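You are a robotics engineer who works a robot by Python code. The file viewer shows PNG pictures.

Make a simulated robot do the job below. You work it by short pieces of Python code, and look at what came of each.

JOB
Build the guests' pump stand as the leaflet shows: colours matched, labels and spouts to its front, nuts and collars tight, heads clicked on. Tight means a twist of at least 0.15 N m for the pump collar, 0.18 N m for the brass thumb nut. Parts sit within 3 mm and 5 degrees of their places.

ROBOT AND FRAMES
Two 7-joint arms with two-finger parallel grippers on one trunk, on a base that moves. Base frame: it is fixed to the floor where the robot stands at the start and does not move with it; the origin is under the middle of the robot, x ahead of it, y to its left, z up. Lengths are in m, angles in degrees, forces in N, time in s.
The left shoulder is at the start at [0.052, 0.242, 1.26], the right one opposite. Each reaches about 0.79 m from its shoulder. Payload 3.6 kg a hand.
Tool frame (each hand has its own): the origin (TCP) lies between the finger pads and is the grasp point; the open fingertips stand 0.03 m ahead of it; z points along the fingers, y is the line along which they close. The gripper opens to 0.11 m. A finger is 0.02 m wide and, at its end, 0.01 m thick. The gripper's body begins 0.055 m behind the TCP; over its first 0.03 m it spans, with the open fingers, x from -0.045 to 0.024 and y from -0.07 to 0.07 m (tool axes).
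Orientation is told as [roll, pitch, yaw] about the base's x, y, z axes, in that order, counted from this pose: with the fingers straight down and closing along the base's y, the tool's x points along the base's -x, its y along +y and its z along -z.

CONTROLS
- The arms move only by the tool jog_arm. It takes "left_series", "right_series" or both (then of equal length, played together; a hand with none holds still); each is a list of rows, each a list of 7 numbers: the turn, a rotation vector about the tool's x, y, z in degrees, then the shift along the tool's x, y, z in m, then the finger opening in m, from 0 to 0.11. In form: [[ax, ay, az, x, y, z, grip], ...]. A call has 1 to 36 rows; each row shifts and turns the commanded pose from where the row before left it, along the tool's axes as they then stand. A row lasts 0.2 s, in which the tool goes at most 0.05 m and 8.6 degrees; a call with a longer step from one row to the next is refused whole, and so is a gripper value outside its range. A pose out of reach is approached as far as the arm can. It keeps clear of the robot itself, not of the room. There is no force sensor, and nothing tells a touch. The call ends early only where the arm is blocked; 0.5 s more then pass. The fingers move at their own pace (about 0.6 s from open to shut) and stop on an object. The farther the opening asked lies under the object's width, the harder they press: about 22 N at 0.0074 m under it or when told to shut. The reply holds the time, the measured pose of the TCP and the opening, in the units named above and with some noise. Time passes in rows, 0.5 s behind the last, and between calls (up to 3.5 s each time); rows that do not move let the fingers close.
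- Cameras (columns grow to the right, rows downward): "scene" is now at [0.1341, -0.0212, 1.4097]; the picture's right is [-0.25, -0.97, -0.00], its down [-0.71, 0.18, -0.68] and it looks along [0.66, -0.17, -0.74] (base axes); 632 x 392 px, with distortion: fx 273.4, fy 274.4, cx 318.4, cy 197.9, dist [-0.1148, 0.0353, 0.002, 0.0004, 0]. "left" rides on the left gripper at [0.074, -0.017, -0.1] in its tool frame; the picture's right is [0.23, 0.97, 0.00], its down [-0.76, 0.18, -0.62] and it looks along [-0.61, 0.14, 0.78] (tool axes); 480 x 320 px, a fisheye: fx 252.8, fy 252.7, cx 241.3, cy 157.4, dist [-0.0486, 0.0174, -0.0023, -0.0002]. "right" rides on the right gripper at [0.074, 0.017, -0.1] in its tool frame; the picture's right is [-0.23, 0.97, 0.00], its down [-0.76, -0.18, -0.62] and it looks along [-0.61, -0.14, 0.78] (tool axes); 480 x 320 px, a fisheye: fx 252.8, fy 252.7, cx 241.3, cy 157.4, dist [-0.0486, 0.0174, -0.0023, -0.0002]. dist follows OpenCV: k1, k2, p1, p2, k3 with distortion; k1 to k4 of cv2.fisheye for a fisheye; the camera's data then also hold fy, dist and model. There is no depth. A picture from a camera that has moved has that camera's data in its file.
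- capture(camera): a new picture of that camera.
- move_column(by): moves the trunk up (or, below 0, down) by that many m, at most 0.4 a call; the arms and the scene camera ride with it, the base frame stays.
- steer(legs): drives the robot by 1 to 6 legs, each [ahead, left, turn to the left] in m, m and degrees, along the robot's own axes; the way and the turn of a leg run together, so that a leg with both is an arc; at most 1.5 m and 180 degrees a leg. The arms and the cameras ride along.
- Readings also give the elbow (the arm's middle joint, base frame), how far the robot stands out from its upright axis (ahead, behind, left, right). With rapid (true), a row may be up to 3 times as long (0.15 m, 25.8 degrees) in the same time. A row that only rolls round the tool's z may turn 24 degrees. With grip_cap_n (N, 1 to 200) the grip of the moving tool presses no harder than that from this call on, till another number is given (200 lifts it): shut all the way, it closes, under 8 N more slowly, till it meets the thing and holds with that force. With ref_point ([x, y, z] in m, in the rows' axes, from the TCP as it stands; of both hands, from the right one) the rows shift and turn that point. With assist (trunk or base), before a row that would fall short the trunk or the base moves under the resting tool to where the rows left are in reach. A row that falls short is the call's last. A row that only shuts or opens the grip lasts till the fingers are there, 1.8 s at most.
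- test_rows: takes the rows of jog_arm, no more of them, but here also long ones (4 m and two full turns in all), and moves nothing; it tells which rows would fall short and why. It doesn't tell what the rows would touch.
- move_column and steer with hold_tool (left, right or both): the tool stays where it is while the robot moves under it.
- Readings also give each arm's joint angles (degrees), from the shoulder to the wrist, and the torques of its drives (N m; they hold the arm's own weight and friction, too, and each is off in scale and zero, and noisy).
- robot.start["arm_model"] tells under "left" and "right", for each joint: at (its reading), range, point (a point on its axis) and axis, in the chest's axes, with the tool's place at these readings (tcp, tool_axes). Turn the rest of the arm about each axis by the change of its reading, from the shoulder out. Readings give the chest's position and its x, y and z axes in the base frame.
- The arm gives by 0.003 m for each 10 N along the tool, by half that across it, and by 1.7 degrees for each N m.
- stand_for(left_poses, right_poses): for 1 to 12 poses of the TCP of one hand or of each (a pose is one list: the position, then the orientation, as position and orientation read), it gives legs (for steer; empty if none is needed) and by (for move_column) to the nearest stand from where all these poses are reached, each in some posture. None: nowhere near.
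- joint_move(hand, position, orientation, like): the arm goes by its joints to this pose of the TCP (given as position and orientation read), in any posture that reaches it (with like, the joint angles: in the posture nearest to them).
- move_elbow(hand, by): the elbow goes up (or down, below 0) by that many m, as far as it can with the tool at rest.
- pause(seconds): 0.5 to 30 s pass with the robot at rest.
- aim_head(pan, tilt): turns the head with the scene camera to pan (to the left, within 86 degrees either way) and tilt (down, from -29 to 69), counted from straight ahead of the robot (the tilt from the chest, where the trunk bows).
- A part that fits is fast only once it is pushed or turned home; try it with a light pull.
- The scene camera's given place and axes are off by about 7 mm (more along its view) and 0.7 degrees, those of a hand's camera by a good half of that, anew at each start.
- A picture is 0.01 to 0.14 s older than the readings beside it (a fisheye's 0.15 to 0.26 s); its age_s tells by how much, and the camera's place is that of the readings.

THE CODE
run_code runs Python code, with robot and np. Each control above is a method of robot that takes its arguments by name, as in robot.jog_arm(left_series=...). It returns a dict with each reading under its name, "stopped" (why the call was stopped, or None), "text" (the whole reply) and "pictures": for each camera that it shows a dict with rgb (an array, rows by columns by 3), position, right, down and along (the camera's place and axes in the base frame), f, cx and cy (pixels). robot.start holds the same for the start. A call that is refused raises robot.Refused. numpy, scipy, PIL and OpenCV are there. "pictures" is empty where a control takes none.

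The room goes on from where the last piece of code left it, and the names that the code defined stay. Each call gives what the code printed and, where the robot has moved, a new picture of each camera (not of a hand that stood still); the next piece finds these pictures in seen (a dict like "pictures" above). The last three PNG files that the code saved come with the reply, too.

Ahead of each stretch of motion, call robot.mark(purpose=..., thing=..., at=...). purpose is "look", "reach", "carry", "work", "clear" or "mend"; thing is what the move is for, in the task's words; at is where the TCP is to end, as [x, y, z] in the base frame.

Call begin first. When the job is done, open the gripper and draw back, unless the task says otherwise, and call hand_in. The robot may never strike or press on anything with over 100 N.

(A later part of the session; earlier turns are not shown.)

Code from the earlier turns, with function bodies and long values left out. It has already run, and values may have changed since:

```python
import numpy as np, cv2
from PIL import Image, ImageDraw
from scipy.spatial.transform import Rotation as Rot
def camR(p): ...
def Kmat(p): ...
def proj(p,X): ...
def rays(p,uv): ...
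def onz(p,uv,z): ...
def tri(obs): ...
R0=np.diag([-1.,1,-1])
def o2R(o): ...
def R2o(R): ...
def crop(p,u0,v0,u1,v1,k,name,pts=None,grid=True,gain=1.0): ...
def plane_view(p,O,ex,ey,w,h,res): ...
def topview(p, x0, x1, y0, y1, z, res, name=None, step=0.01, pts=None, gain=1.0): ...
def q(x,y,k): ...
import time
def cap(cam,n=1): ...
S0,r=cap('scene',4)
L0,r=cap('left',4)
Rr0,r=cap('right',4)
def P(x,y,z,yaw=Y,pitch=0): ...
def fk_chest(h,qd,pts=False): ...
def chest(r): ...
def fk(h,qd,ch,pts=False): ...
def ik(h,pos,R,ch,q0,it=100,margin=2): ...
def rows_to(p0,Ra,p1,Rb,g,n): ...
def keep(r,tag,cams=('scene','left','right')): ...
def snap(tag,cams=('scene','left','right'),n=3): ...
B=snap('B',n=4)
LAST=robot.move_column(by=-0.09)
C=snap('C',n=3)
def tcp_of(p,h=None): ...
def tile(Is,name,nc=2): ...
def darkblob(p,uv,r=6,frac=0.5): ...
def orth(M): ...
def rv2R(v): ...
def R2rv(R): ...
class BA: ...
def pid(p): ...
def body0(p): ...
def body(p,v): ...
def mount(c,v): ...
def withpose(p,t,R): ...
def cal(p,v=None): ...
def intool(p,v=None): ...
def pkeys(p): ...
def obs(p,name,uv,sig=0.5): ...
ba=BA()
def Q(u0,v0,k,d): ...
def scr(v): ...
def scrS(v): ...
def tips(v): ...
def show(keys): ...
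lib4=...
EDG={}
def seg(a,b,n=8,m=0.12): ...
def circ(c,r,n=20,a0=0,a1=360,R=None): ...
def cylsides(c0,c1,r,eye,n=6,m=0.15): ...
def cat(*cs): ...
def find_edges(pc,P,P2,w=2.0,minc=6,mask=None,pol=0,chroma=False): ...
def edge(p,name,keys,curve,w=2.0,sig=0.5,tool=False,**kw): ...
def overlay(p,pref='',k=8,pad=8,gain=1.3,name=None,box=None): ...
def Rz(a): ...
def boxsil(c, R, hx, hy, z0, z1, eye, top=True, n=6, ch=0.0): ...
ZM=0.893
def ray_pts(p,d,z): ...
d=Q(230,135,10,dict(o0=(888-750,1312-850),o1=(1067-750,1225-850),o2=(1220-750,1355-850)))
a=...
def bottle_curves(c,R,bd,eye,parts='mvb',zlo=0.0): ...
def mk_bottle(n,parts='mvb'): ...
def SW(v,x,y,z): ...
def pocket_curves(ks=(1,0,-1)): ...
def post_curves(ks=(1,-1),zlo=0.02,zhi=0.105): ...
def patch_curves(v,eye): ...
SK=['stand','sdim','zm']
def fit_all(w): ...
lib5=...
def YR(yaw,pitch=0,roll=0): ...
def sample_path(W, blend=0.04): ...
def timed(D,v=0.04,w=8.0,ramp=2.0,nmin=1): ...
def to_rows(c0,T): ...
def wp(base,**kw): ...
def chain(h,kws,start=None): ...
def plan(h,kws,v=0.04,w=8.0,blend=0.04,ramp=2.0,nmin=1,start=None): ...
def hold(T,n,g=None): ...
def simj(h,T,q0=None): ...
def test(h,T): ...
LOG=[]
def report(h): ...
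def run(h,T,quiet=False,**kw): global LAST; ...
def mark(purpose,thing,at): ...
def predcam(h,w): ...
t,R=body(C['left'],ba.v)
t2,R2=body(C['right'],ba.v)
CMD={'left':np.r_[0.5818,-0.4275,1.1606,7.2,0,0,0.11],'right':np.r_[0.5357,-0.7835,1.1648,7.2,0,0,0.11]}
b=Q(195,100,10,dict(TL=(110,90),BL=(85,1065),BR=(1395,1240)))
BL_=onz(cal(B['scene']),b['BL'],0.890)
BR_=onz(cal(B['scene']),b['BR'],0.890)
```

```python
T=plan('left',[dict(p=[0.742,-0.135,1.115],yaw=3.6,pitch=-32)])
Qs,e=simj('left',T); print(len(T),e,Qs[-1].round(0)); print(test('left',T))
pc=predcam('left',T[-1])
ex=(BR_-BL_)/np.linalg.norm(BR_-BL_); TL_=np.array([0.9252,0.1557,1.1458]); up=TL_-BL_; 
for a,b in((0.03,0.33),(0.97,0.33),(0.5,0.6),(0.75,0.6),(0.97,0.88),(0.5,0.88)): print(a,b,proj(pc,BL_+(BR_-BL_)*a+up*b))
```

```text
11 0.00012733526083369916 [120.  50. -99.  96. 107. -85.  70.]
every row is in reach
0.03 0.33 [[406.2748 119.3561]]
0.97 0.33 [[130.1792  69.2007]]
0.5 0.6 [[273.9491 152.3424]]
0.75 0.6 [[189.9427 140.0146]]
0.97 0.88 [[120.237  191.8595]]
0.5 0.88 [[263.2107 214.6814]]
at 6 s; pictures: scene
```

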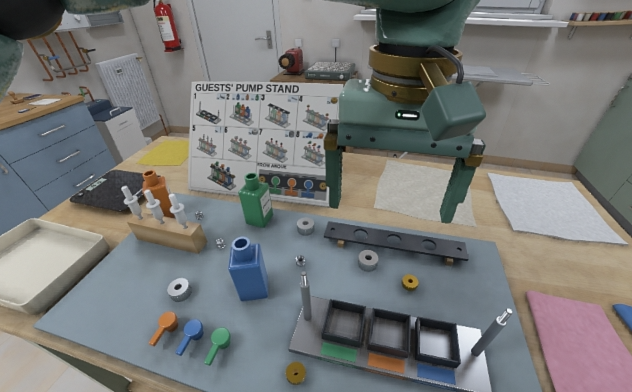

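```python
mark('reach','green bottle',[0.7335,-0.133,0.99])
run('left',T)
D=snap('D',('scene','left'),3)
I=crop(D['left'],90,0,440,230,5,None,grid=False,gain=1.2).rotate(180); I.save('a.png')
```

```text
!! ["left joints allow a turn about the tool's z of: [240.0, -100.0]"]
t9.4 left cmd [ 0.742 -0.135  1.115] [  3.6 -32.    0. ] err mm [0.4 0.4 1.5] deg [ 0.1  0.2 -0. ] w 0.11 stop None
    q [120.2, 50.0, -99.1, 96.4, 107.0, -85.8, 69.8] tq [14.51, -5.07, 5.55, -1.46, -0.17, 0.08, 0.32] chest z 1.1712 elb [0.4014, 0.0151, 1.2422]
at 9 s; pictures: scene, left, a.png
```

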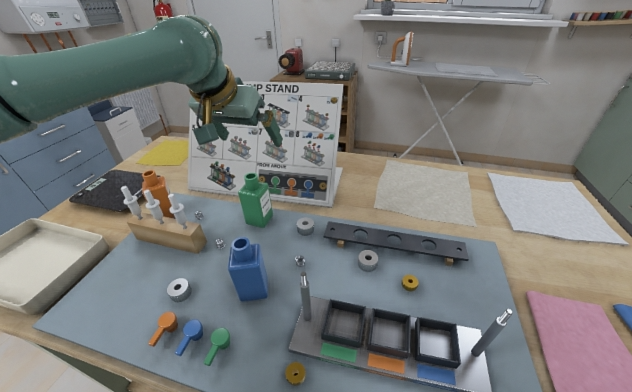

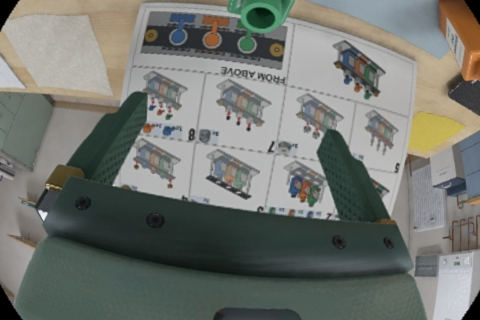

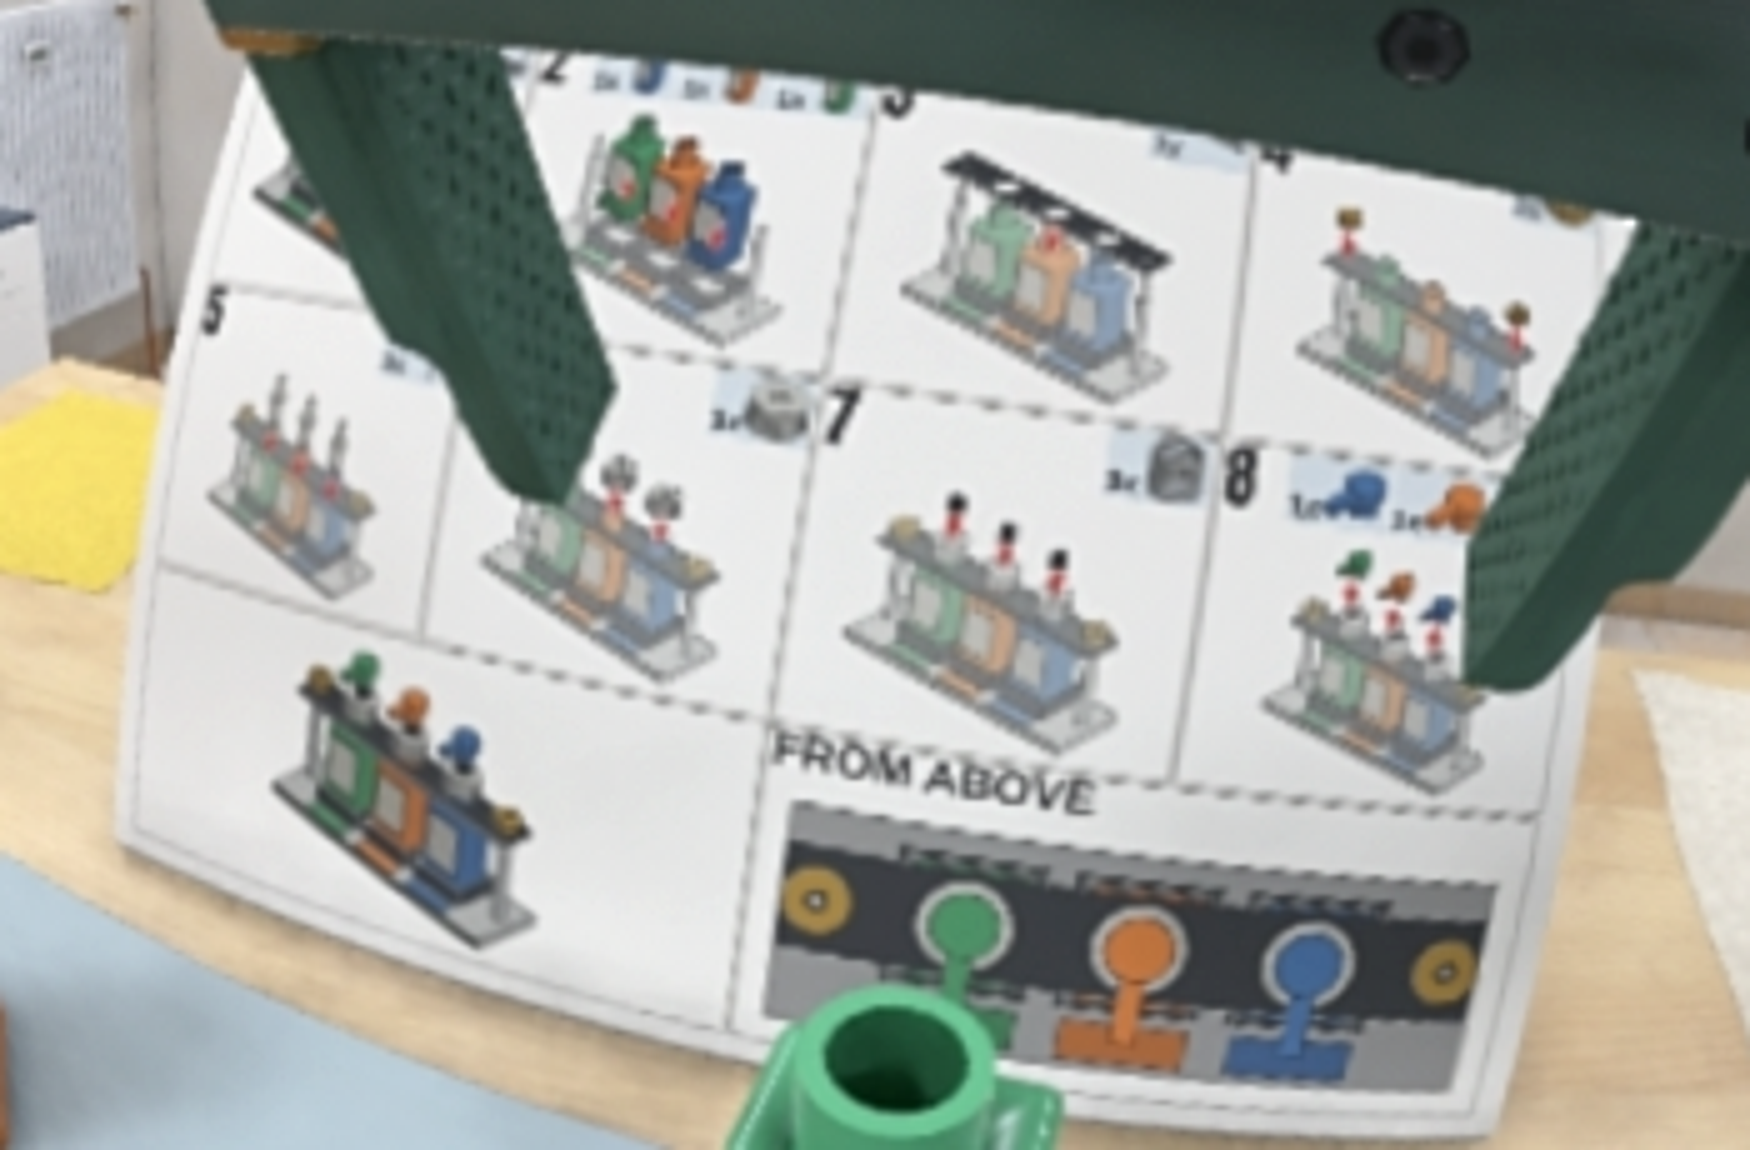

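```python
def run(h,T,quiet=False,**kw):
    global LAST
    T=np.atleast_2d(T); k=int(np.ceil(len(T)/36))
    for part in np.array_split(T,k):
        LAST=robot.jog_arm(**{h+'_series':to_rows(CMD[h],part)},**kw); CMD[h]=part[-1].copy()
        extra=[l for l in LAST['text'].split('\n') if not l.startswith(('time','left_','right_','trunk travel','robot x','stands out','chest','head pan','left joints allow','right joints allow'))]
        if extra: print('  !!',extra)
        if LAST['stopped'] or any('short' in l for l in extra):
            report(h); raise RuntimeError('move ended early')
    if not quiet: report(h)
    return LAST
BK=['bdim','zm']
p=D['left']
for w in(4,1.5):
    edge(p,'egreen',['Bgreen']+BK,mk_bottle('Bgreen','m'),w); ba.solve(2)
show(['Bgreen','n/D:left','m/left'])
g=ba.v['Bgreen']; yaw=np.degrees(g[2])+90
T=plan('left',[dict(p=[g[0],g[1],1.06],yaw=yaw,pitch=0,g=0.078),dict(z=0.985,g=0.072)],v=0.03,w=7,blend=0.02)
print(len(T),test('left',T)); run('left',T)
E=snap('E',('scene','left'),2)
```

```text
Bgreen [ 0.7329 -0.1331 -1.5075] [ 1.   0.6 10.9]
n/D:left [-0.0211  0.0124  0.0016] [-0.0235 -0.3564 -0.7927] +- [0.1 0.1 0.1] [0.5 0.5 0.6]
m/left [0.2234 0.0796 0.3191] [ 1.614  -0.4029 -0.4992] +- [0.08 0.07 0.07] [0.2 0.5 0.9]
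9 every row is in reach
  !! ['stopped in row 9 (left hand): the arm was blocked; the commanded pose is now the measured one']
t11.8 left cmd [ 0.7329 -0.1331  0.985 ] [3.6 0.  0. ] err mm [ 2.3  1.3 61.7] deg [ 1.9 -0.8 -0.4] w 0.0745 stop stopped in row 9 (left hand): the arm was blocked; the commanded pose is now the measured one
    q [115.0, 35.5, -105.0, 70.0, 136.6, -108.2, 63.5] tq [14.53, -4.1, 3.99, -1.43, 0.55, 0.3, 0.27] chest z 1.1713 elb [0.4608, -0.0379, 1.2354]
Traceback (most recent call last):
  File "code21", line 20, in <module>
    print(len(T),test('left',T)); run('left',T)
                                  ~~~^^^^^^^^^^
  File "code21", line 10, in run
    report(h); raise RuntimeError('move ended early')
               ^^^^^^^^^^^^^^^^^^^^^^^^^^^^^^^^^^^^^^
RuntimeError: move ended early
at 12 s; pictures: scene, left
```

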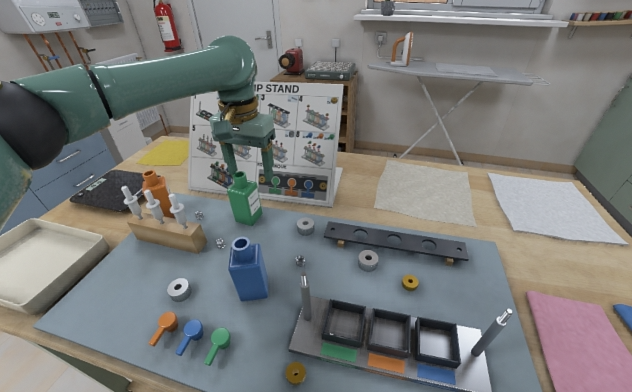

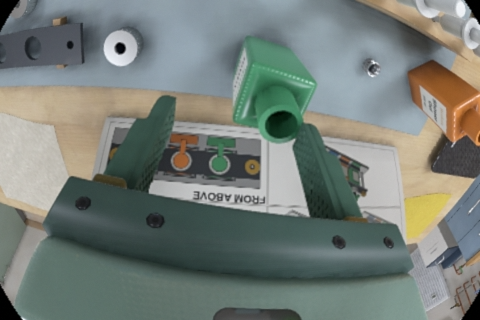

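```python
print(LAST['text']); print(T.round(4)); print(np.array(to_rows([0.742,-0.135,1.115,3.6,-32,0,0.11],T)).round(4))
E=snap('E',('scene','left'),2)
tile([crop(D['scene'],180,70,350,250,6,None),crop(E['scene'],180,70,350,250,6,None)],'a.png')
crop(E['left'],130,10,380,200,7,'b.png',gain=1.3)
Qs,e=simj('left',T,D['left']['rd']['left_joint angles']); print(Qs.round(0))
```

```text
time: 11.8
left_position: [0.7352, -0.1318, 1.0467]
left_orientation: [1.8, -0.9, 3.2]
left_gripper_width: 0.0745
left_joint angles: [115.0, 35.5, -105.0, 70.0, 136.6, -108.2, 63.5]
left_joint torques: [14.53, -4.1, 3.99, -1.43, 0.55, 0.3, 0.27]
left_elbow: [0.4608, -0.0379, 1.2354]
right_position: [0.5365, -0.7834, 1.1645]
right_orientation: [0.1, 0.0, 7.2]
right_gripper_width: 0.1099
right_joint angles: [21.6, 131.3, 5.4, 126.2, 163.8, -97.3, 59.4]
right_joint torques: [4.51, 6.86, 4.88, -4.46, 0.05, -0.09, 0.06]
right_elbow: [0.2954, -0.9405, 1.3767]
left joints allow a turn about the tool's z of: [270.0, -130.0]
trunk travel left (down, up): [-0.286, 0.477]
robot x, y, heading: [0.1752, -0.4744, 7.1]
stands out: [0.654, 0.28, 0.472, 0.552]
chest position: [0.2309, -0.4695, 1.1713]
chest axes: [[0.9793, 0.1218, -0.1614], [-0.1235, 0.9923, -0.0001], [0.1602, 0.02, 0.9869]]
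head pan, tilt: [14.1, 38.1]
stopped in row 9 (left hand): the arm was blocked; the commanded pose is now the measured one
[[  0.7415  -0.1349   1.1121   3.6012 -30.3314   0.       0.1083]
 [  0.7401  -0.1346   1.1035   3.605  -25.3256   0.       0.1033]
 [  0.7382  -0.1342   1.0921   3.6099 -18.6512   0.       0.0967]
 [  0.7363  -0.1338   1.0806   3.6149 -11.9768   0.       0.09  ]
 [  0.7344  -0.1334   1.0671   3.6198  -5.3023   0.       0.0831]
 [  0.7329  -0.1331   1.0422   3.6238  -0.0365   0.       0.0766]
 [  0.7329  -0.1331   1.0136   3.6238   0.       0.       0.0743]
 [  0.7329  -0.1331   0.9922   3.6238   0.       0.       0.0726]
 [  0.7329  -0.1331   0.985    3.6238   0.       0.       0.072 ]]
[[-0.0006  1.6686 -0.0011  0.0019  0.0001  0.0022  0.1083]
 [-0.0017  5.0058 -0.0033  0.0056  0.0004  0.0067  0.1033]
 [-0.0019  6.6744 -0.0046  0.0066  0.0005  0.0096  0.0967]
 [-0.0013  6.6744 -0.0048  0.0054  0.0005  0.0103  0.09  ]
 [-0.0007  6.6744 -0.0049  0.0046  0.0005  0.0128  0.0831]
 [-0.0002  5.2658 -0.0039  0.0038  0.0004  0.0246  0.0766]
 [ 0.      0.0365 -0.      0.      0.      0.0286  0.0743]
 [ 0.      0.      0.      0.      0.      0.0215  0.0726]
 [ 0.      0.      0.      0.      0.      0.0072  0.072 ]]
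[[ 120.   49.  -99.   95.  108.  -86.   70.]
 [ 120.   47. -100.   92.  114.  -90.   68.]
 [ 119.   45. -102.   86.  121.  -94.   67.]
 [ 119.   41. -103.   81.  128.  -99.   65.]
 [ 118.   38. -105.   75.  135. -104.   64.]
 [ 115.   36. -106.   70.  138. -107.   63.]
 [ 112.   36. -106.   71.  135. -103.   62.]
 [ 110.   36. -106.   71.  132. -101.   61.]
 [ 109.   36. -106.   71.  131. -100.   60.]]
at 12 s; pictures: b.png
```

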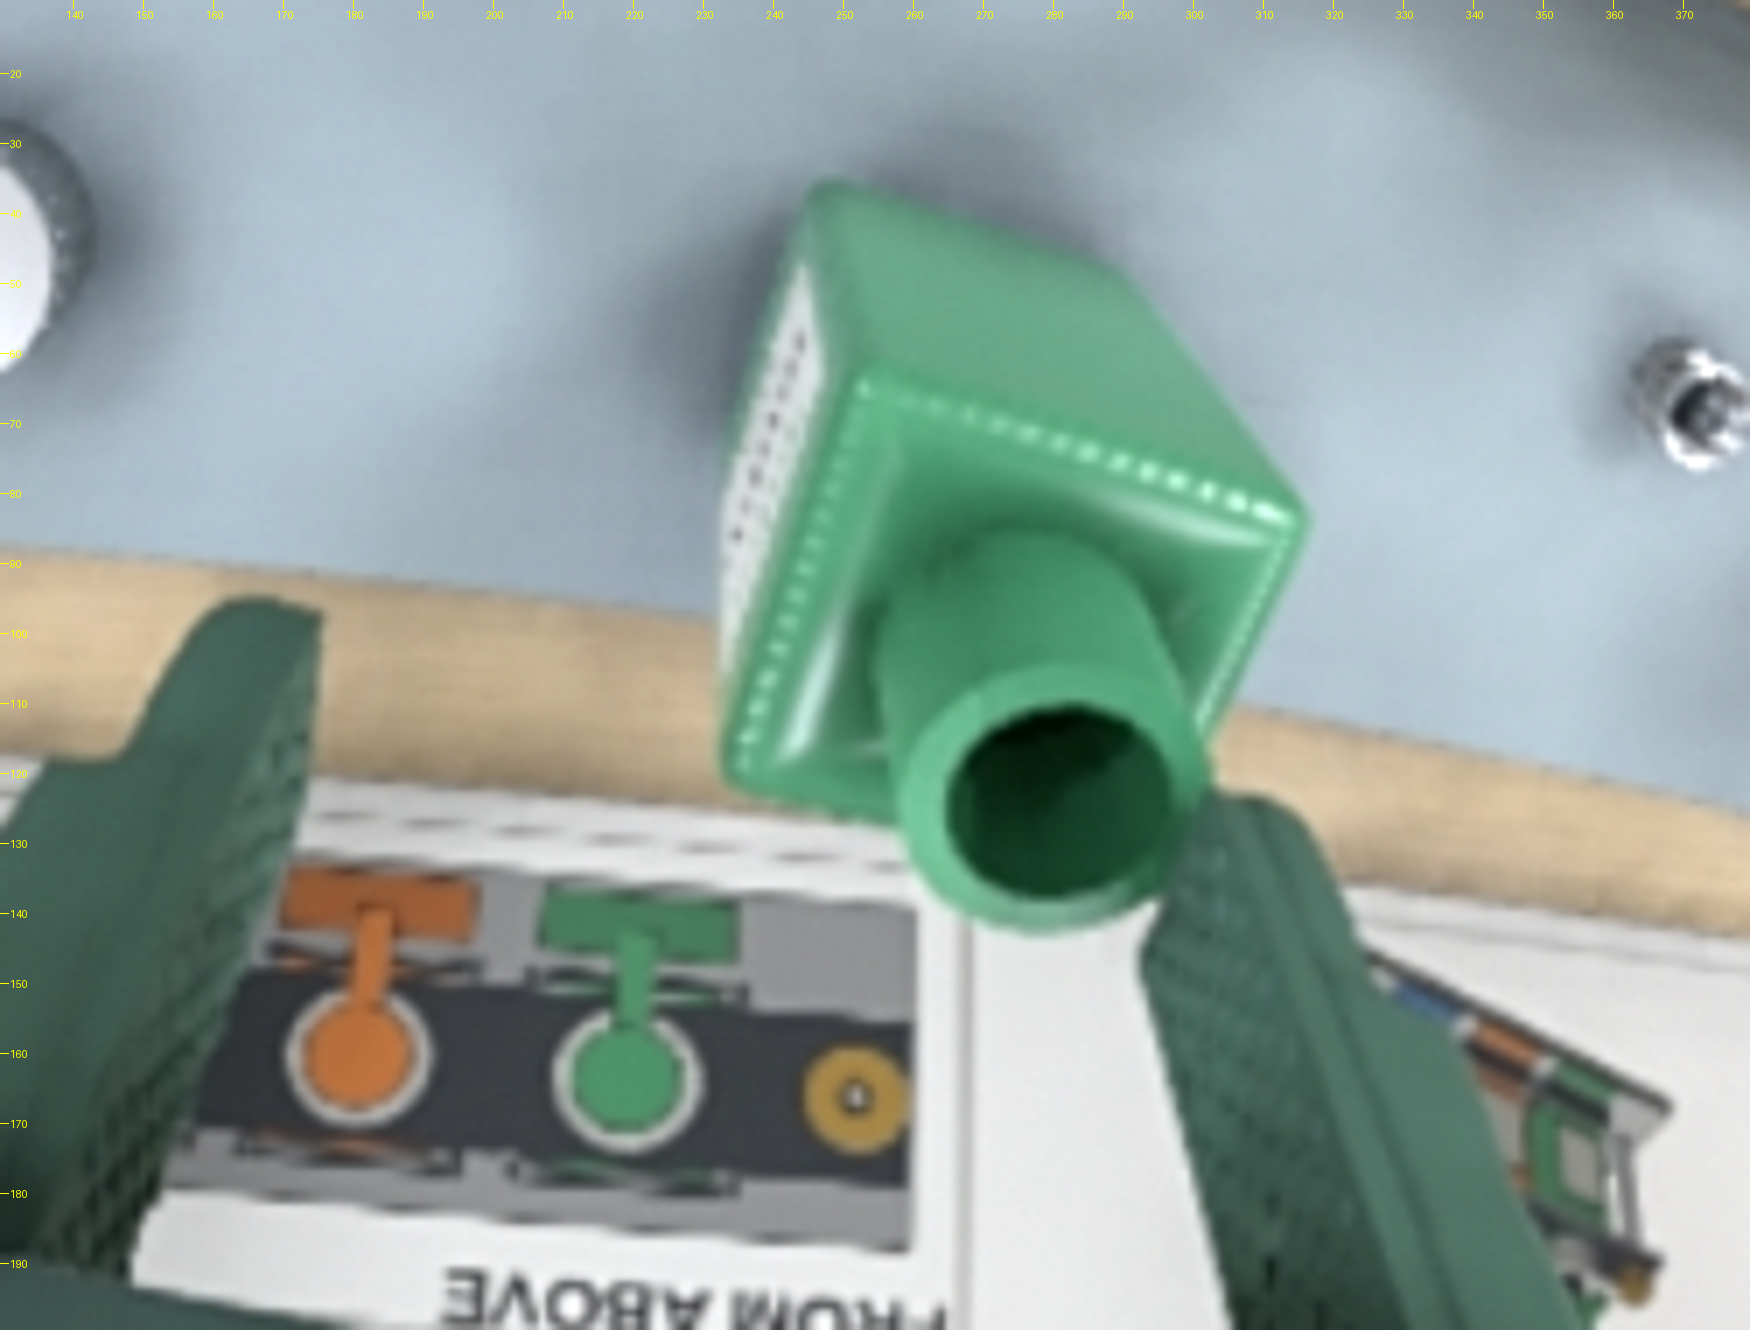

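```python
X,res=tri([(cal(E['left']),np.array([280.5,123.8])),(cal(E['scene']),np.array([240.5,174.8]))]); print(X,res)
ba.add('Bgreen2',[X[0],X[1],np.radians(-95)],0.1)
for w in(5,3,1.5):
    edge(E['left'],'egreen',['Bgreen2']+BK,mk_bottle('Bgreen2'),w); edge(E['scene'],'egreen',['Bgreen2']+BK,mk_bottle('Bgreen2','vb'),min(w,3))
    edge(E['scene'],'spock',SK,pocket_curves(),1.5);edge(E['scene'],'spatch',SK+['patch'],patch_curves,1.5,chroma=True); edge(E['scene'],'eblue',['Bblue']+BK,mk_bottle('Bblue'),1.5)
    ba.solve(2,free=['Bgreen2','n/E:left','n/E:scene'])
show(['Bgreen2','n/E:left','n/E:scene']); print(np.degrees(ba.v['Bgreen2'][2])); ba.bad(2)
tile([overlay(E['left'],'egreen'),overlay(E['scene'],'egreen',12)],'a.png')
d=np.abs(E['scene']['rgb'].astype(float)-C['scene']['rgb']).mean(2)
Image.fromarray(np.clip(d*5,0,255).astype(np.uint8)).resize((1264,784)).save('c.png')
print(body(E['left'],ba.v)[0],R2o(body(E['left'],ba.v)[1]))
```

```text
[ 0.7323 -0.1063  1.015 ] [[-2.6, 1.3], [-0.8, 0.3]]
Bgreen2 [ 0.7297 -0.1049 -1.5737] [ 0.4  0.4 11.5]
n/E:left [-0.2684  0.0898  0.0043] [-0.2764  0.6429  1.0744] +- [0.08 0.09 0.1 ] [0.4 0.4 0.4]
n/E:scene [0.0369 0.0322 0.0227] [ 0.2696  0.1302 -0.3388] +- [0.05 0.06 0.04] [0.4 0.5 0.3]
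-90.16773117884189
  bad start:left/baseFL [-3.   0.3]
  bad start:right/postL [0.3 3.3]
[ 0.7357 -0.1314  1.0473] [ 1.4911 -0.8135  3.1979]
at 12 s; pictures: a.png, c.png
```

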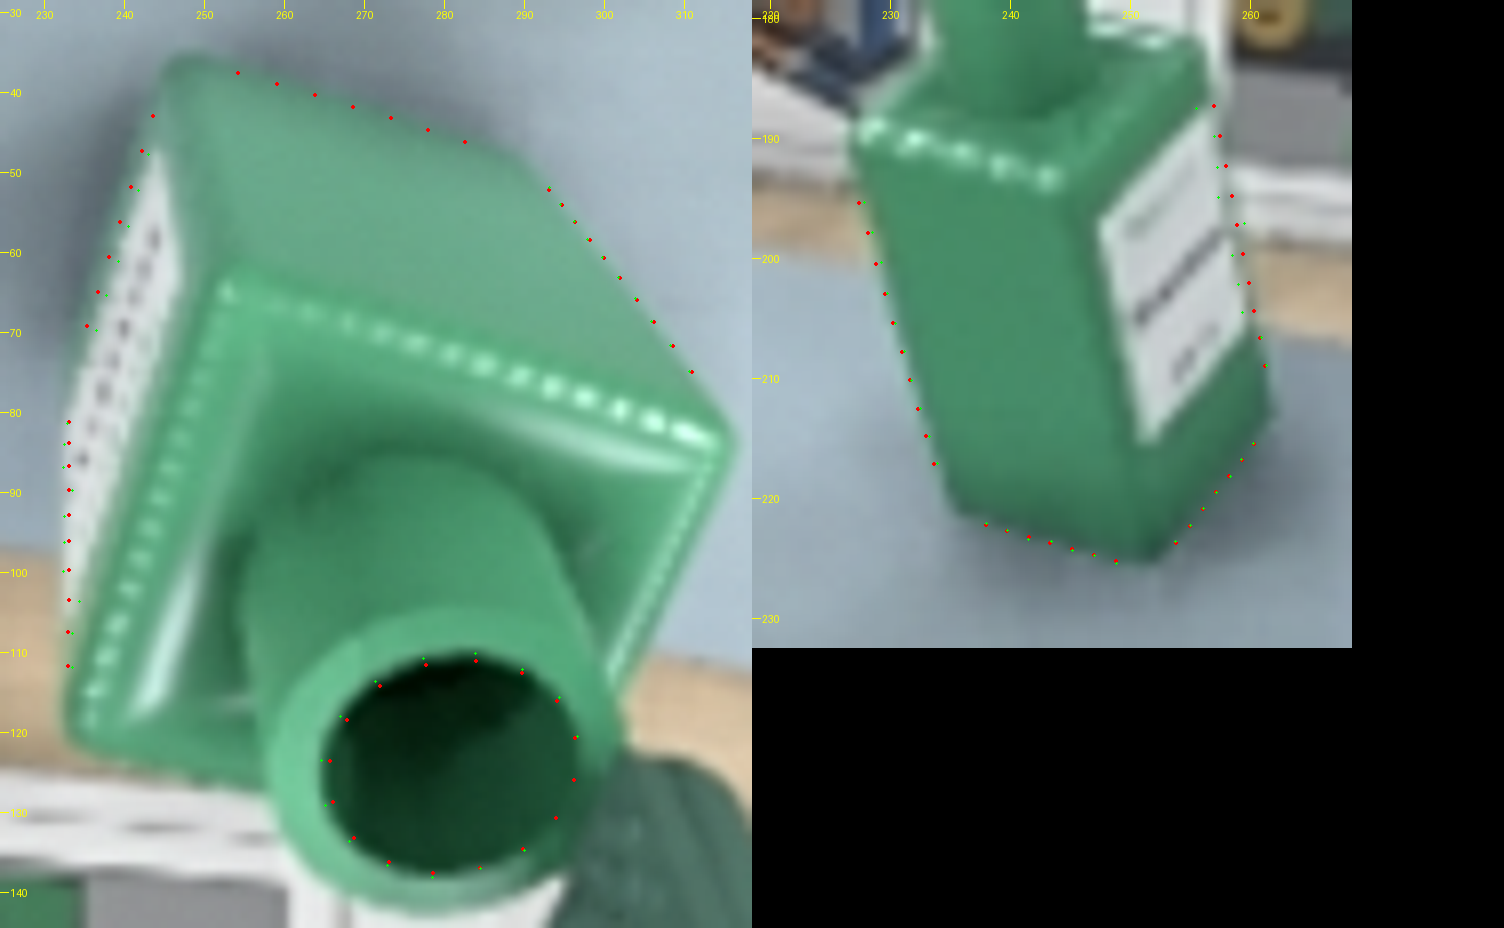

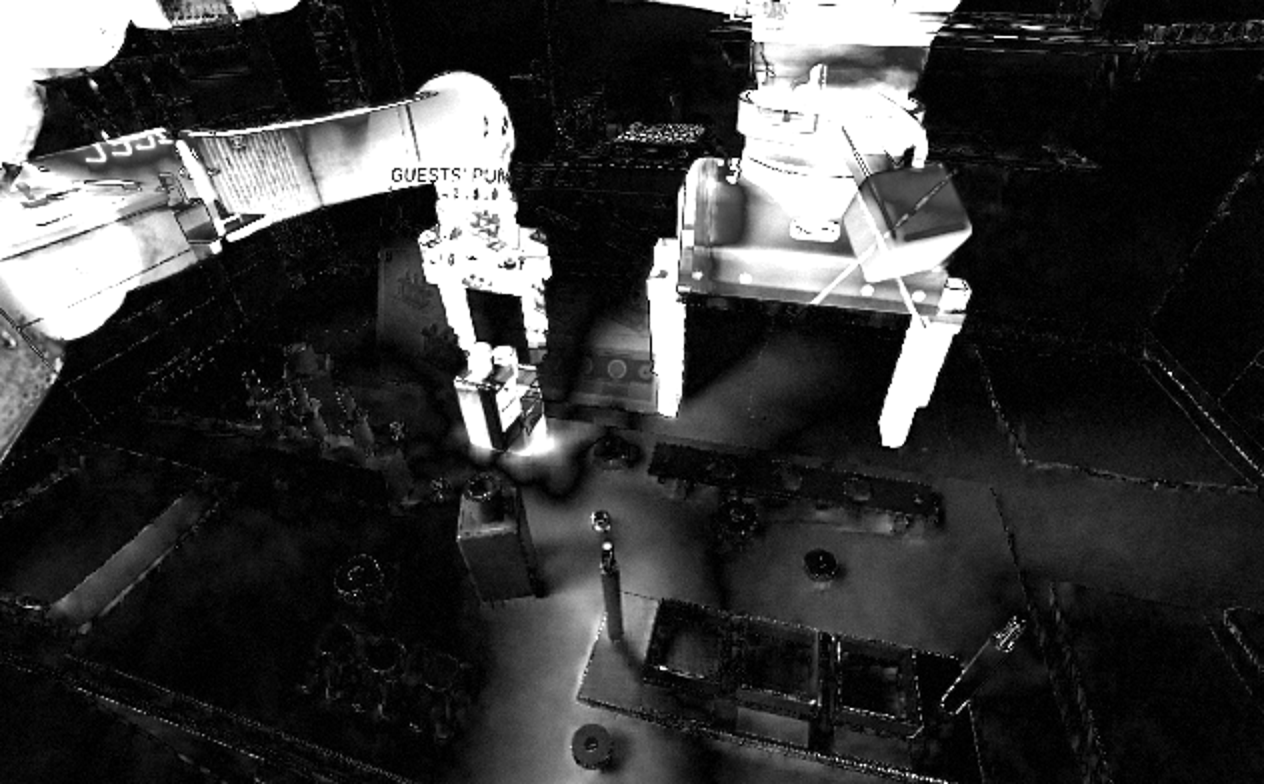

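```python
ba.drop(lambda n:n.startswith('E:left'))
t,R=body0(E['left']); o=R2o(R); print(t,o)
CMD['left']=np.r_[t,o[2],o[1],o[0],0.0745]
mark('mend','green bottle',[0.7297,-0.105,0.985])
T=plan('left',[dict(z=1.064,pitch=0,roll=0,g=0.08),dict(p=[0.7297,-0.105,1.064],yaw=-0.2),dict(z=1.05)],v=0.02,blend=0.01)
run('left',T)
F=snap('F',('scene','left'),2)
def fit_scene(p,w=1.5):
    edge(p,'spock',SK,pocket_curves(),w);edge(p,'spatch',SK+['patch'],patch_curves,w,chroma=True)
fit_scene(F['scene'])
for w in(4,1.5):
    edge(F['left'],'egreen',['Bgreen2']+BK,mk_bottle('Bgreen2'),w); edge(F['scene'],'egreen',['Bgreen2']+BK,mk_bottle('Bgreen2','vb'),min(w,2))
    ba.solve(2)
show(['Bgreen2','n/F:left','m/left','bdim','zm']); print(np.degrees(ba.v['Bgreen2'][2])); ba.bad(2)
overlay(F['left'],'egreen',name='a.png')
```

```text
[ 0.736  -0.132   1.0462] [ 1.754  -0.9182  3.1895]
t13.3 left cmd [ 0.7297 -0.105   1.05  ] [-0.2  0.   0. ] err mm [0.8 0.1 1. ] deg [-0.9 -0.2  0.2] w 0.0794 stop None
    q [114.2, 38.9, -103.0, 68.4, 138.4, -110.3, 56.9] tq [16.26, -4.87, 4.45, -1.36, 0.06, 0.1, 0.23] chest z 1.1713 elb [0.4498, -0.0229, 1.2287]
Bgreen2 [ 0.7302 -0.1043 -1.5496] [ 0.8  0.5 12. ]
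n/F:left [ 0.0356  0.076  -0.0037] [-0.2614  0.1344  0.0965] +- [0.09 0.09 0.1 ] [0.5 0.5 0.5]
m/left [0.2413 0.0743 0.3466] [ 1.6117 -0.4043 -0.287 ] +- [0.08 0.07 0.07] [0.2 0.5 0.9]
bdim [ 0.0235  0.092   0.1234  0.0096  0.013  -0.    ] [0.2 3.  0.4 0.1 2.  0.2]
zm [0.8948] [1.1]
-88.78610767803615
  bad start:left/baseFL [-3.   0.3]
  bad start:right/postL [0.2 3.4]
at 13 s; pictures: scene, left, a.png
```

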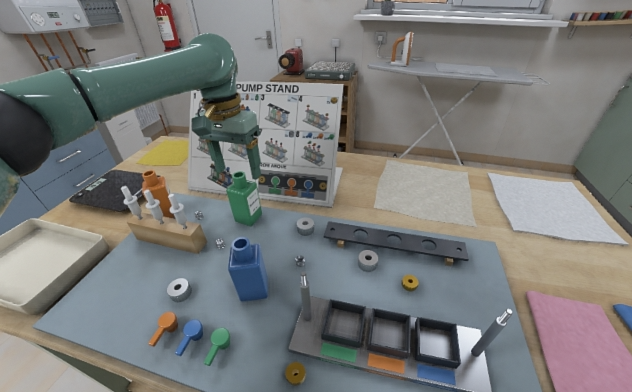

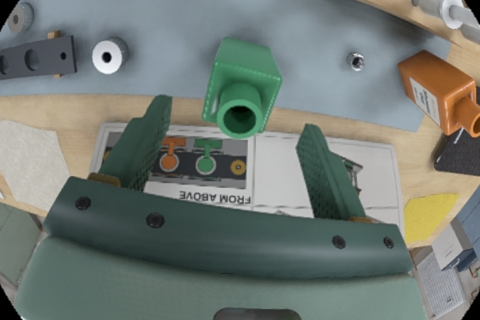

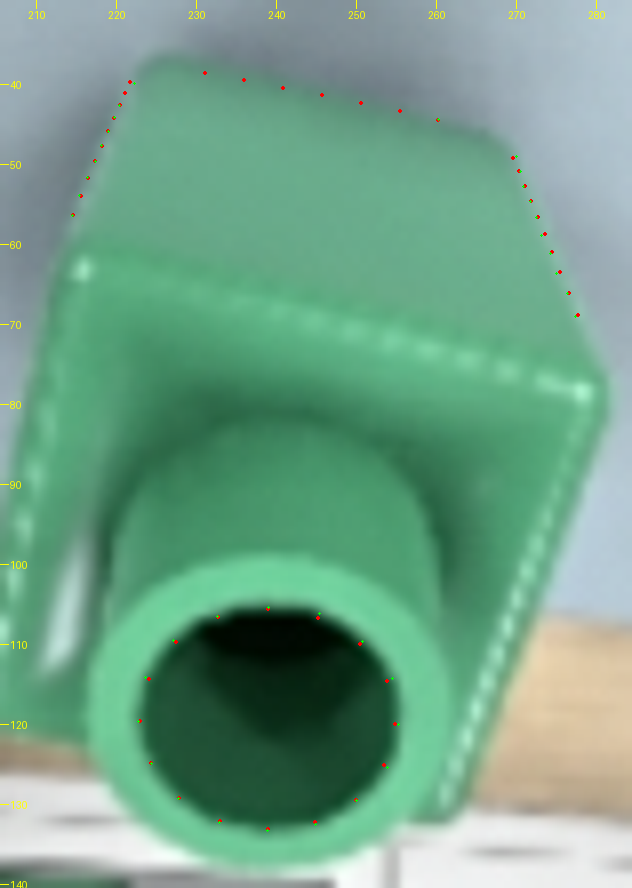

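```python
def sync(p,gain=1.0):
    h=p['cam']; t,R=body(p,ba.v); o=R2o(R); c=CMD[h]
    new=np.r_[t,c[3]+(o[2]-c[3]+180)%360-180,o[1],o[0],c[6]]
    print('sync mm',((new-c)[:3]*1000).round(1),'deg(y,p,r)',(new-c)[3:6].round(2)); CMD[h]=c+gain*(new-c)
sync(F['left'])
g=ba.v['Bgreen2']
mark('reach','green bottle',[g[0],g[1],0.986])
T=plan('left',[dict(p=[g[0],g[1],1.035],yaw=np.degrees(g[2])+90,pitch=0,roll=0,g=0.074),dict(z=0.986,g=0.066)],v=0.022,blend=0.01)
T=hold(T,1,0.041)
run('left',T)
G=snap('G',('scene','left'),2)
```

```text
sync mm [1.  0.2 0.9] deg(y,p,r) [ 0.26 -0.09 -0.87]
t15.2 left cmd [ 0.7302 -0.1043  0.986 ] [1.2 0.  0. ] err mm [ 0.2 -0.7  0.6] deg [ 0.2  0.  -0.2] w 0.0502 stop None
    q [107.2, 39.6, -102.9, 70.4, 130.1, -102.3, 55.6] tq [16.45, -3.65, 4.79, -0.96, 0.02, 0.07, 0.27] chest z 1.1713 elb [0.4557, -0.0203, 1.1978]
at 15 s; pictures: scene, left
```

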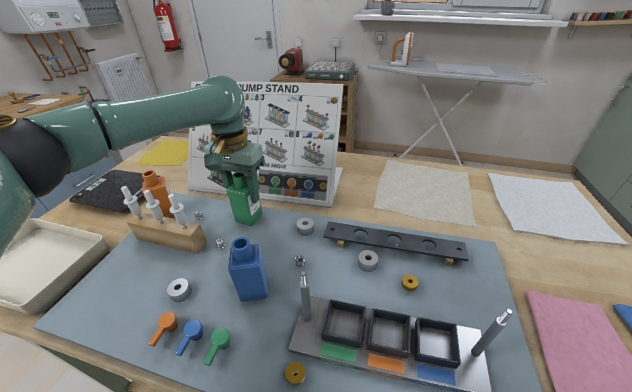

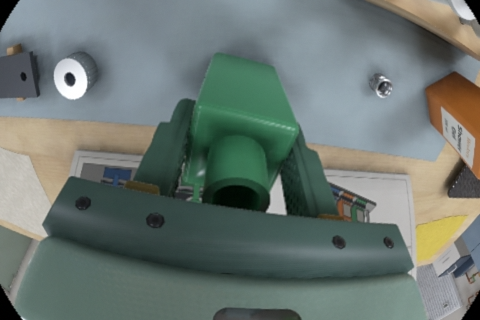

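```python
p=G['left']; pt=intool(p); w=0.0502
pts=[[x,y,z] for x in(.0096,) for y in(-w/2,w/2) for z in(0.03,0.02,0.01,0,-0.01)]
crop(p,150,40,340,220,8,'a.png',pts=proj(pt,pts),gain=1.6)
crop(G['scene'],200,140,290,235,12,'b.png',gain=1.5)
```

```text
at 15 s; pictures: a.png, b.png
```

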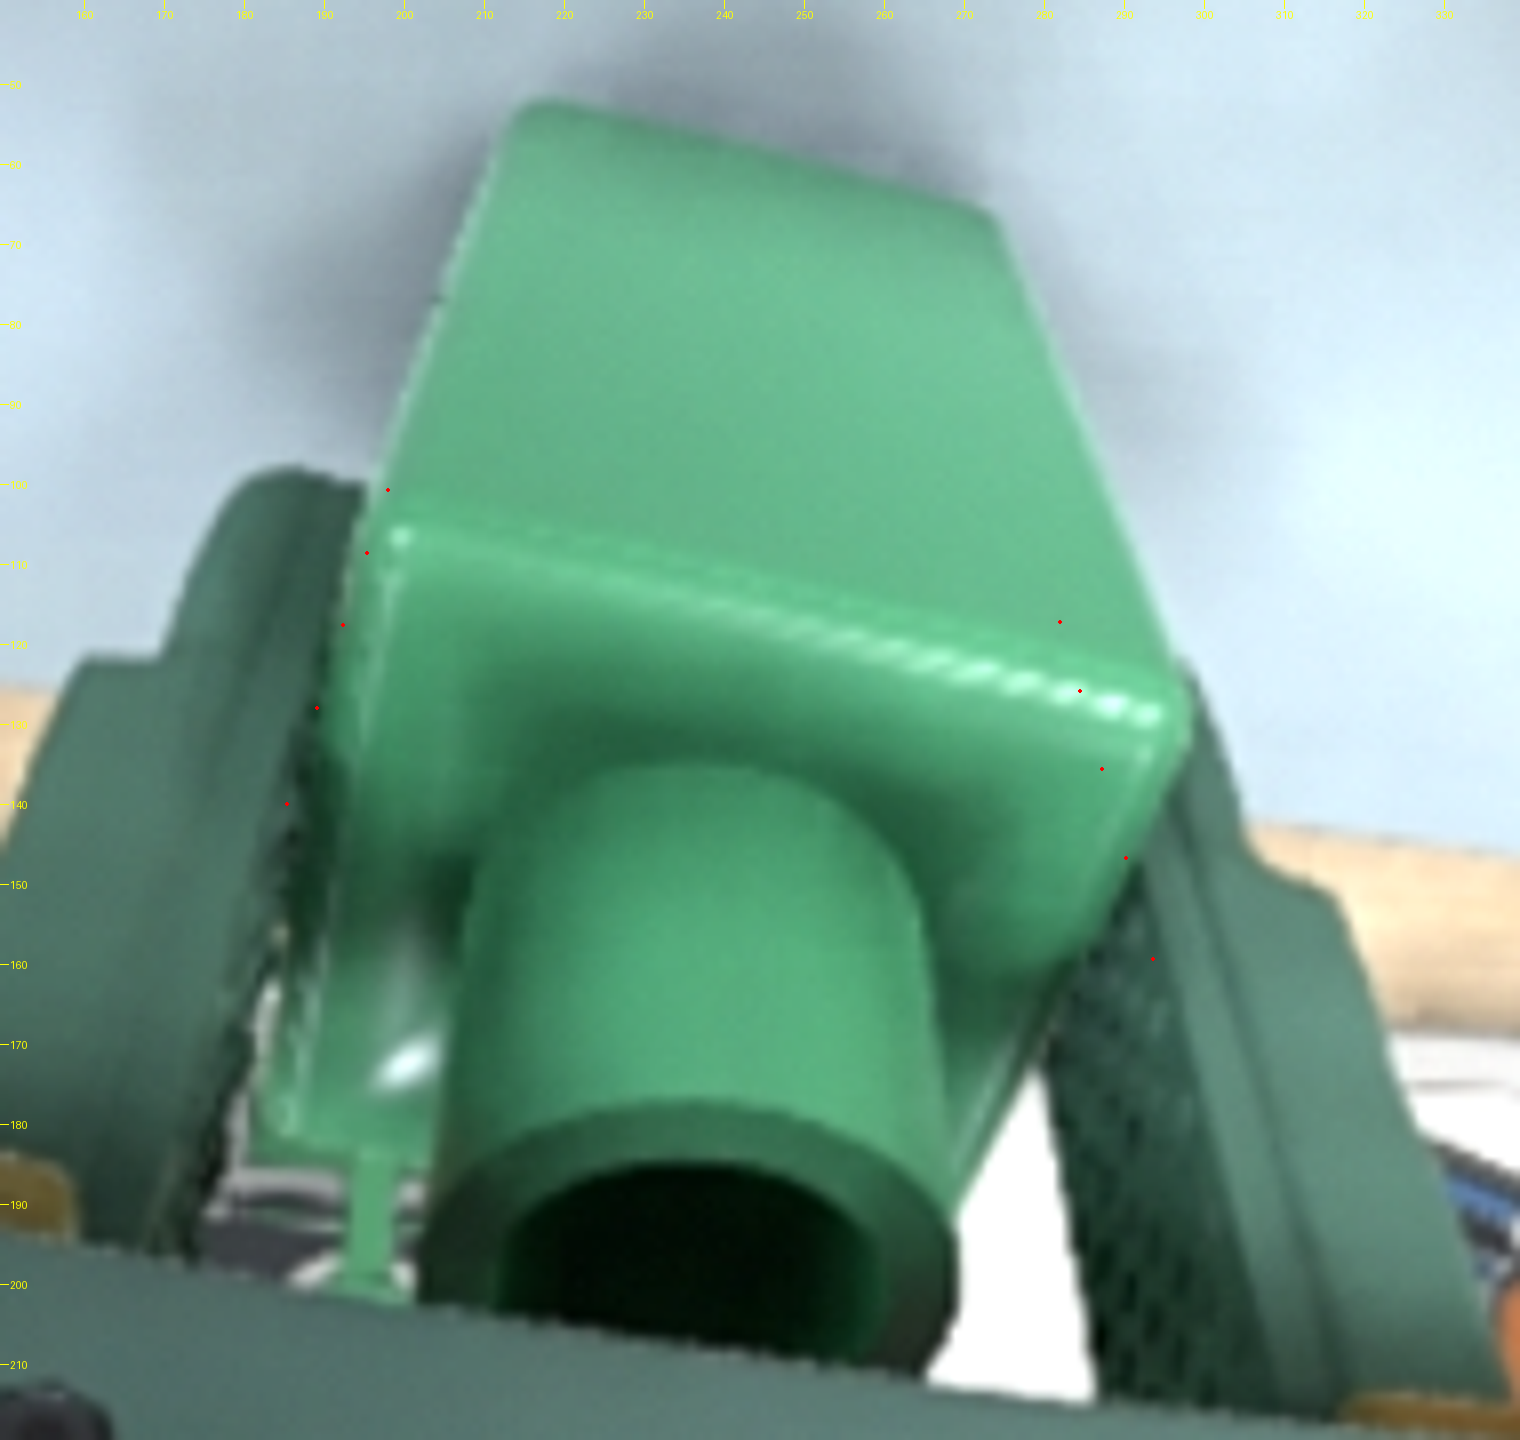

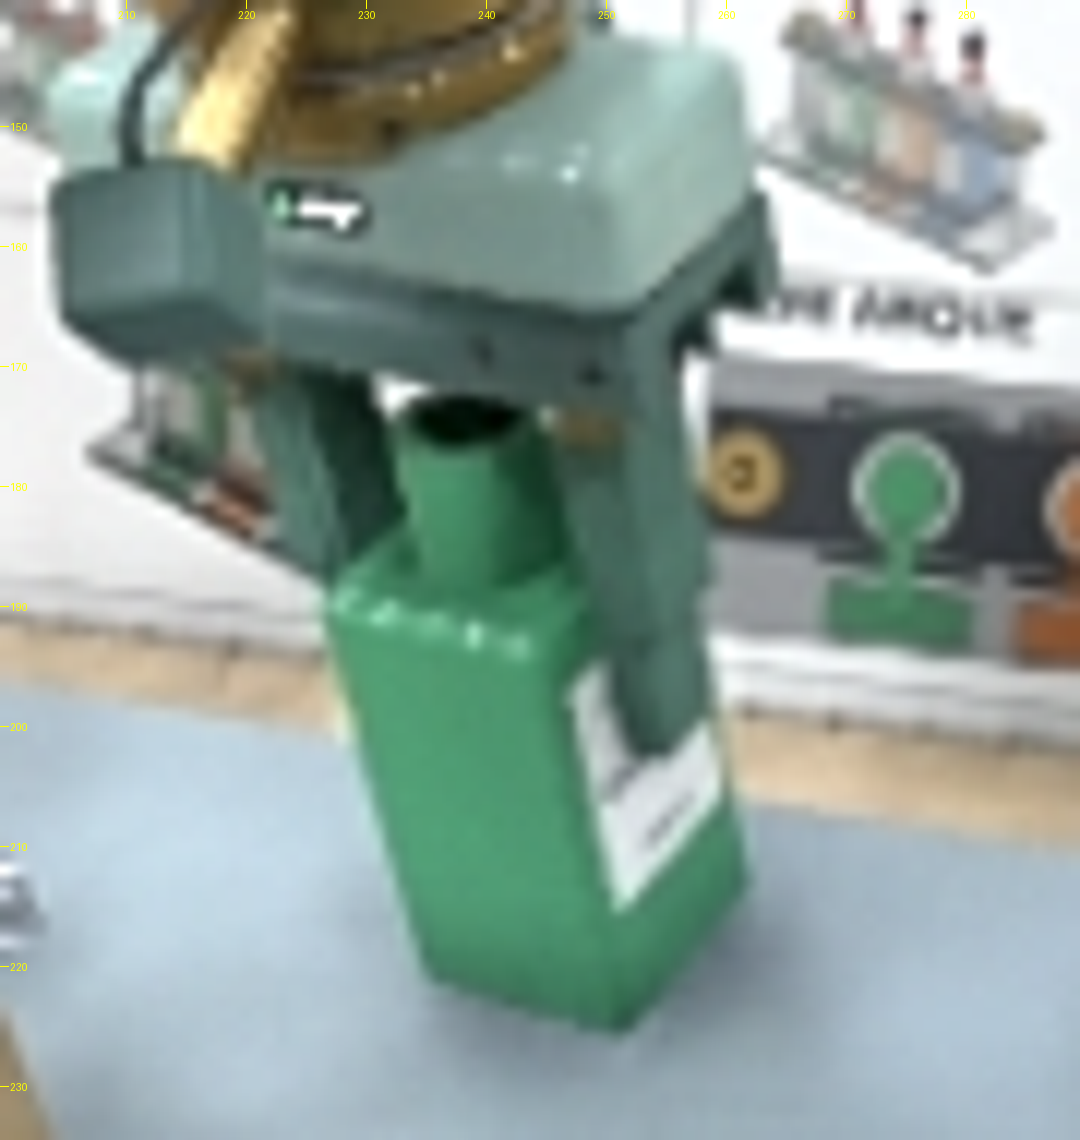

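```python
def onesil(a,b,r,eye,out,n,m):
    P,P2=cylsides(a,b,r,eye,n,m); k=0 if (P[0]-a)@out>(P[n]-a)@out else 1
    return P[k*n:(k+1)*n],P2[k*n:(k+1)*n]
def bottle_curves(c,R,bd,eye,parts='mvb',zlo=0.0,vis=None):
    h,zs,zt,ri,ro,rc=bd; e=R.T@(eye-c); out=[]
    W=lambda x,y,z:c+R@np.array([x,y,z])
    if 'm' in parts: out.append(circ(W(0,0,zt),ri,16,R=R))
    if 'o' in parts: out.append(circ(W(0,0,zt),ro,20,R=R))
    if 'n' in parts: out.append(cylsides(W(0,0,zs+0.008),W(0,0,zt),ro,eye,4))
    cor=[(1,1),(-1,1),(-1,-1),(1,-1)]; nrm=[(0,1),(-1,0),(0,-1),(1,0)]; k=h-rc
    if vis is None: vis=[e[0]*a+e[1]*b>0.025 for a,b in nrm]
    for i in range(4):
        a,b=cor[i];a2,b2=cor[(i+1)%4]
        if 'v' in parts and vis[i]!=vis[i-1]:
            out.append(onesil(W(a*k,b*k,zlo+0.004),W(a*k,b*k,zs-0.008),rc,eye,R@np.array([a,b,0.]),10,0.03))
        if 'b' in parts and vis[i]:
            out.append(onesil(W(a*k,b*k,rc),W(a2*k,b2*k,rc),rc,eye,R@np.array([nrm[i][0],nrm[i][1],-1.]),7,0.1))
    return cat(*out)
def visof(c,R,eye):
    e=R.T@(eye-c); return [e[0]*a+e[1]*b>0.025 for a,b in [(0,1),(-1,0),(0,-1),(1,0)]]
def mk_pose_bottle(pose,parts='mvb',zlo=0.0):
    st={}
    def f(v,eye):
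        c,R=pose(v)
        if 'vis' not in st: st['vis']=visof(c,R,eye)
        return bottle_curves(c,R,v['bdim'],eye,parts,zlo,st['vis'])
    return f
def mk_bottle(n,parts='mvb'): return mk_pose_bottle(lambda v:(np.r_[v[n][:2],v['zm']],Rz(v[n][2])),parts)
# a held part: its frame in the tool (z up when the tool points down)
def held(n): return lambda v:(v[n][3:],R0@rv2R(v[n][:3]))
def heldw(n,p):
    def f(v):
        t,R=body(p,v); c,Rb=held(n)(v); return t+R@c,R@Rb
    return f
ba.add('bdim',[0.025,0.094,0.124,0.0096,0.0135,0.0035],np.array([0.0005,0.003,0.003,0.002,0.002,0.0015]),reset=True)
ba.drop(lambda n:any(k in n for k in('/egreen','/eblue','/eorange')))
def fit_bottles(w):
    for p in(S0,Rr0,B['scene'],B['left'],C['scene'],C['left']): edge(p,'eblue',['Bblue']+BK,mk_bottle('Bblue'),w,chroma=True)
    for p in(S0,B['scene'],C['scene']): edge(p,'egreen',['Bgreen']+BK,mk_bottle('Bgreen'),w)
    edge(L0,'egreen',['Bgreen']+BK,mk_bottle('Bgreen','vb'),w); edge(D['left'],'egreen',['Bgreen']+BK,mk_bottle('Bgreen','m'),w)
    edge(L0,'eorange',['Borange']+BK,mk_bottle('Borange','mv'),w)
    for p in(S0,B['scene'],C['scene'],B['left'],C['left']): edge(p,'eorange',['Borange']+BK,mk_bottle('Borange','m'),w)
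    edge(F['left'],'egreen',['Bgreen2']+BK,mk_bottle('Bgreen2','mvb'),w); edge(F['scene'],'egreen',['Bgreen2']+BK,mk_bottle('Bgreen2','vb'),w)
    edge(F['left'],'eorange',['Borange']+BK,mk_bottle('Borange','v'),w)
    edge(G['left'],'hgreen',['H/green']+BK,mk_pose_bottle(held('H/green'),'mvbn'),w*1.5,tool=True,mask=lambda m:m[:,1]<195+(m[:,0]-150)*0.13)
    edge(G['scene'],'hgreen',['H/green']+BK+pkeys(G['left']),mk_pose_bottle(heldw('H/green',G['left']),'vb'),w)
HP=np.r_[np.radians([0.2,1.0,0.2]),0.003,0.0003,0.003]
ba.add('H/green',[0,0,0,0,0,0.092],HP)
ba.term('G/ontable',['H/green','zm']+pkeys(G['left']),lambda v:(heldw('H/green',G['left'])(v)[0][2:]-v['zm'])/0.0003)
fit_scene(G['scene'])
for w in(2,1.3): fit_bottles(w); ba.solve(3)
ba.bad(2); show(['m/left','m/scene','zm','bdim','Bblue','Bgreen2','Borange','stand','sdim','n/G:left'])
def showH(n): print(n,'deg',np.degrees(ba.v[n][:3]).round(2),'mm',(ba.v[n][3:]*1000).round(2),'+-',np.degrees(ba.sd[n][:3]).round(2),(ba.sd[n][3:]*1000).round(2))
showH('H/green'); print(np.degrees([ba.v[k][2] for k in('Bblue','Bgreen2','Borange','stand')]))
tile([overlay(G['left'],'hgreen',6),overlay(F['left'],'eorange',8)],'a.png')
```

```text
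bad start:left/baseFL [-3.1  0.4]
  bad start:right/postL [0.4 3.2]
m/left [0.1872 0.1    0.3427] [ 1.5634 -0.6372  0.017 ] +- [0.08 0.07 0.06] [0.2 0.5 0.8]
m/scene [-0.0928 -0.2414  1.494 ] [ 3.8498  5.8074 -0.1211] +- [0.08 0.07 0.07] [0.7 0.8 0.9]
zm [0.8942] [1.]
bdim [0.0242 0.094  0.1236 0.0097 0.0139 0.0029] [0.2 3.  0.4 0.1 0.1 0.7]
Bblue [ 0.5652 -0.2181  0.4999] [0.6 0.4 9.4]
Bgreen2 [ 0.7304 -0.1044 -1.5832] [ 0.7  0.5 12.1]
Borange [ 0.6725  0.1025 -0.6693] [ 0.8  0.7 22.5]
stand [ 0.5557 -0.4634  0.1046] [0.6 0.3 1.1]
sdim [0.0291 0.0698 0.0323 0.0119 0.1295 0.1301 0.0063 0.0035 0.11  ] [0.1 0.1 0.5 0.5 0.2 0.6 0.1 3.  3. ]
n/G:left [ 0.0098  0.019  -0.0057] [-0.4074  0.082   0.143 ] +- [0.1 0.1 0.1] [0.5 0.5 0.4]
H/green deg [-0.06  0.02 -0.15] mm [-0.17 -0.21 91.74] +- [0.09 0.18 0.19] [0.49 0.18 0.95]
[ 28.6401 -90.7086 -38.3491   5.9942]
at 15 s; pictures: a.png
```

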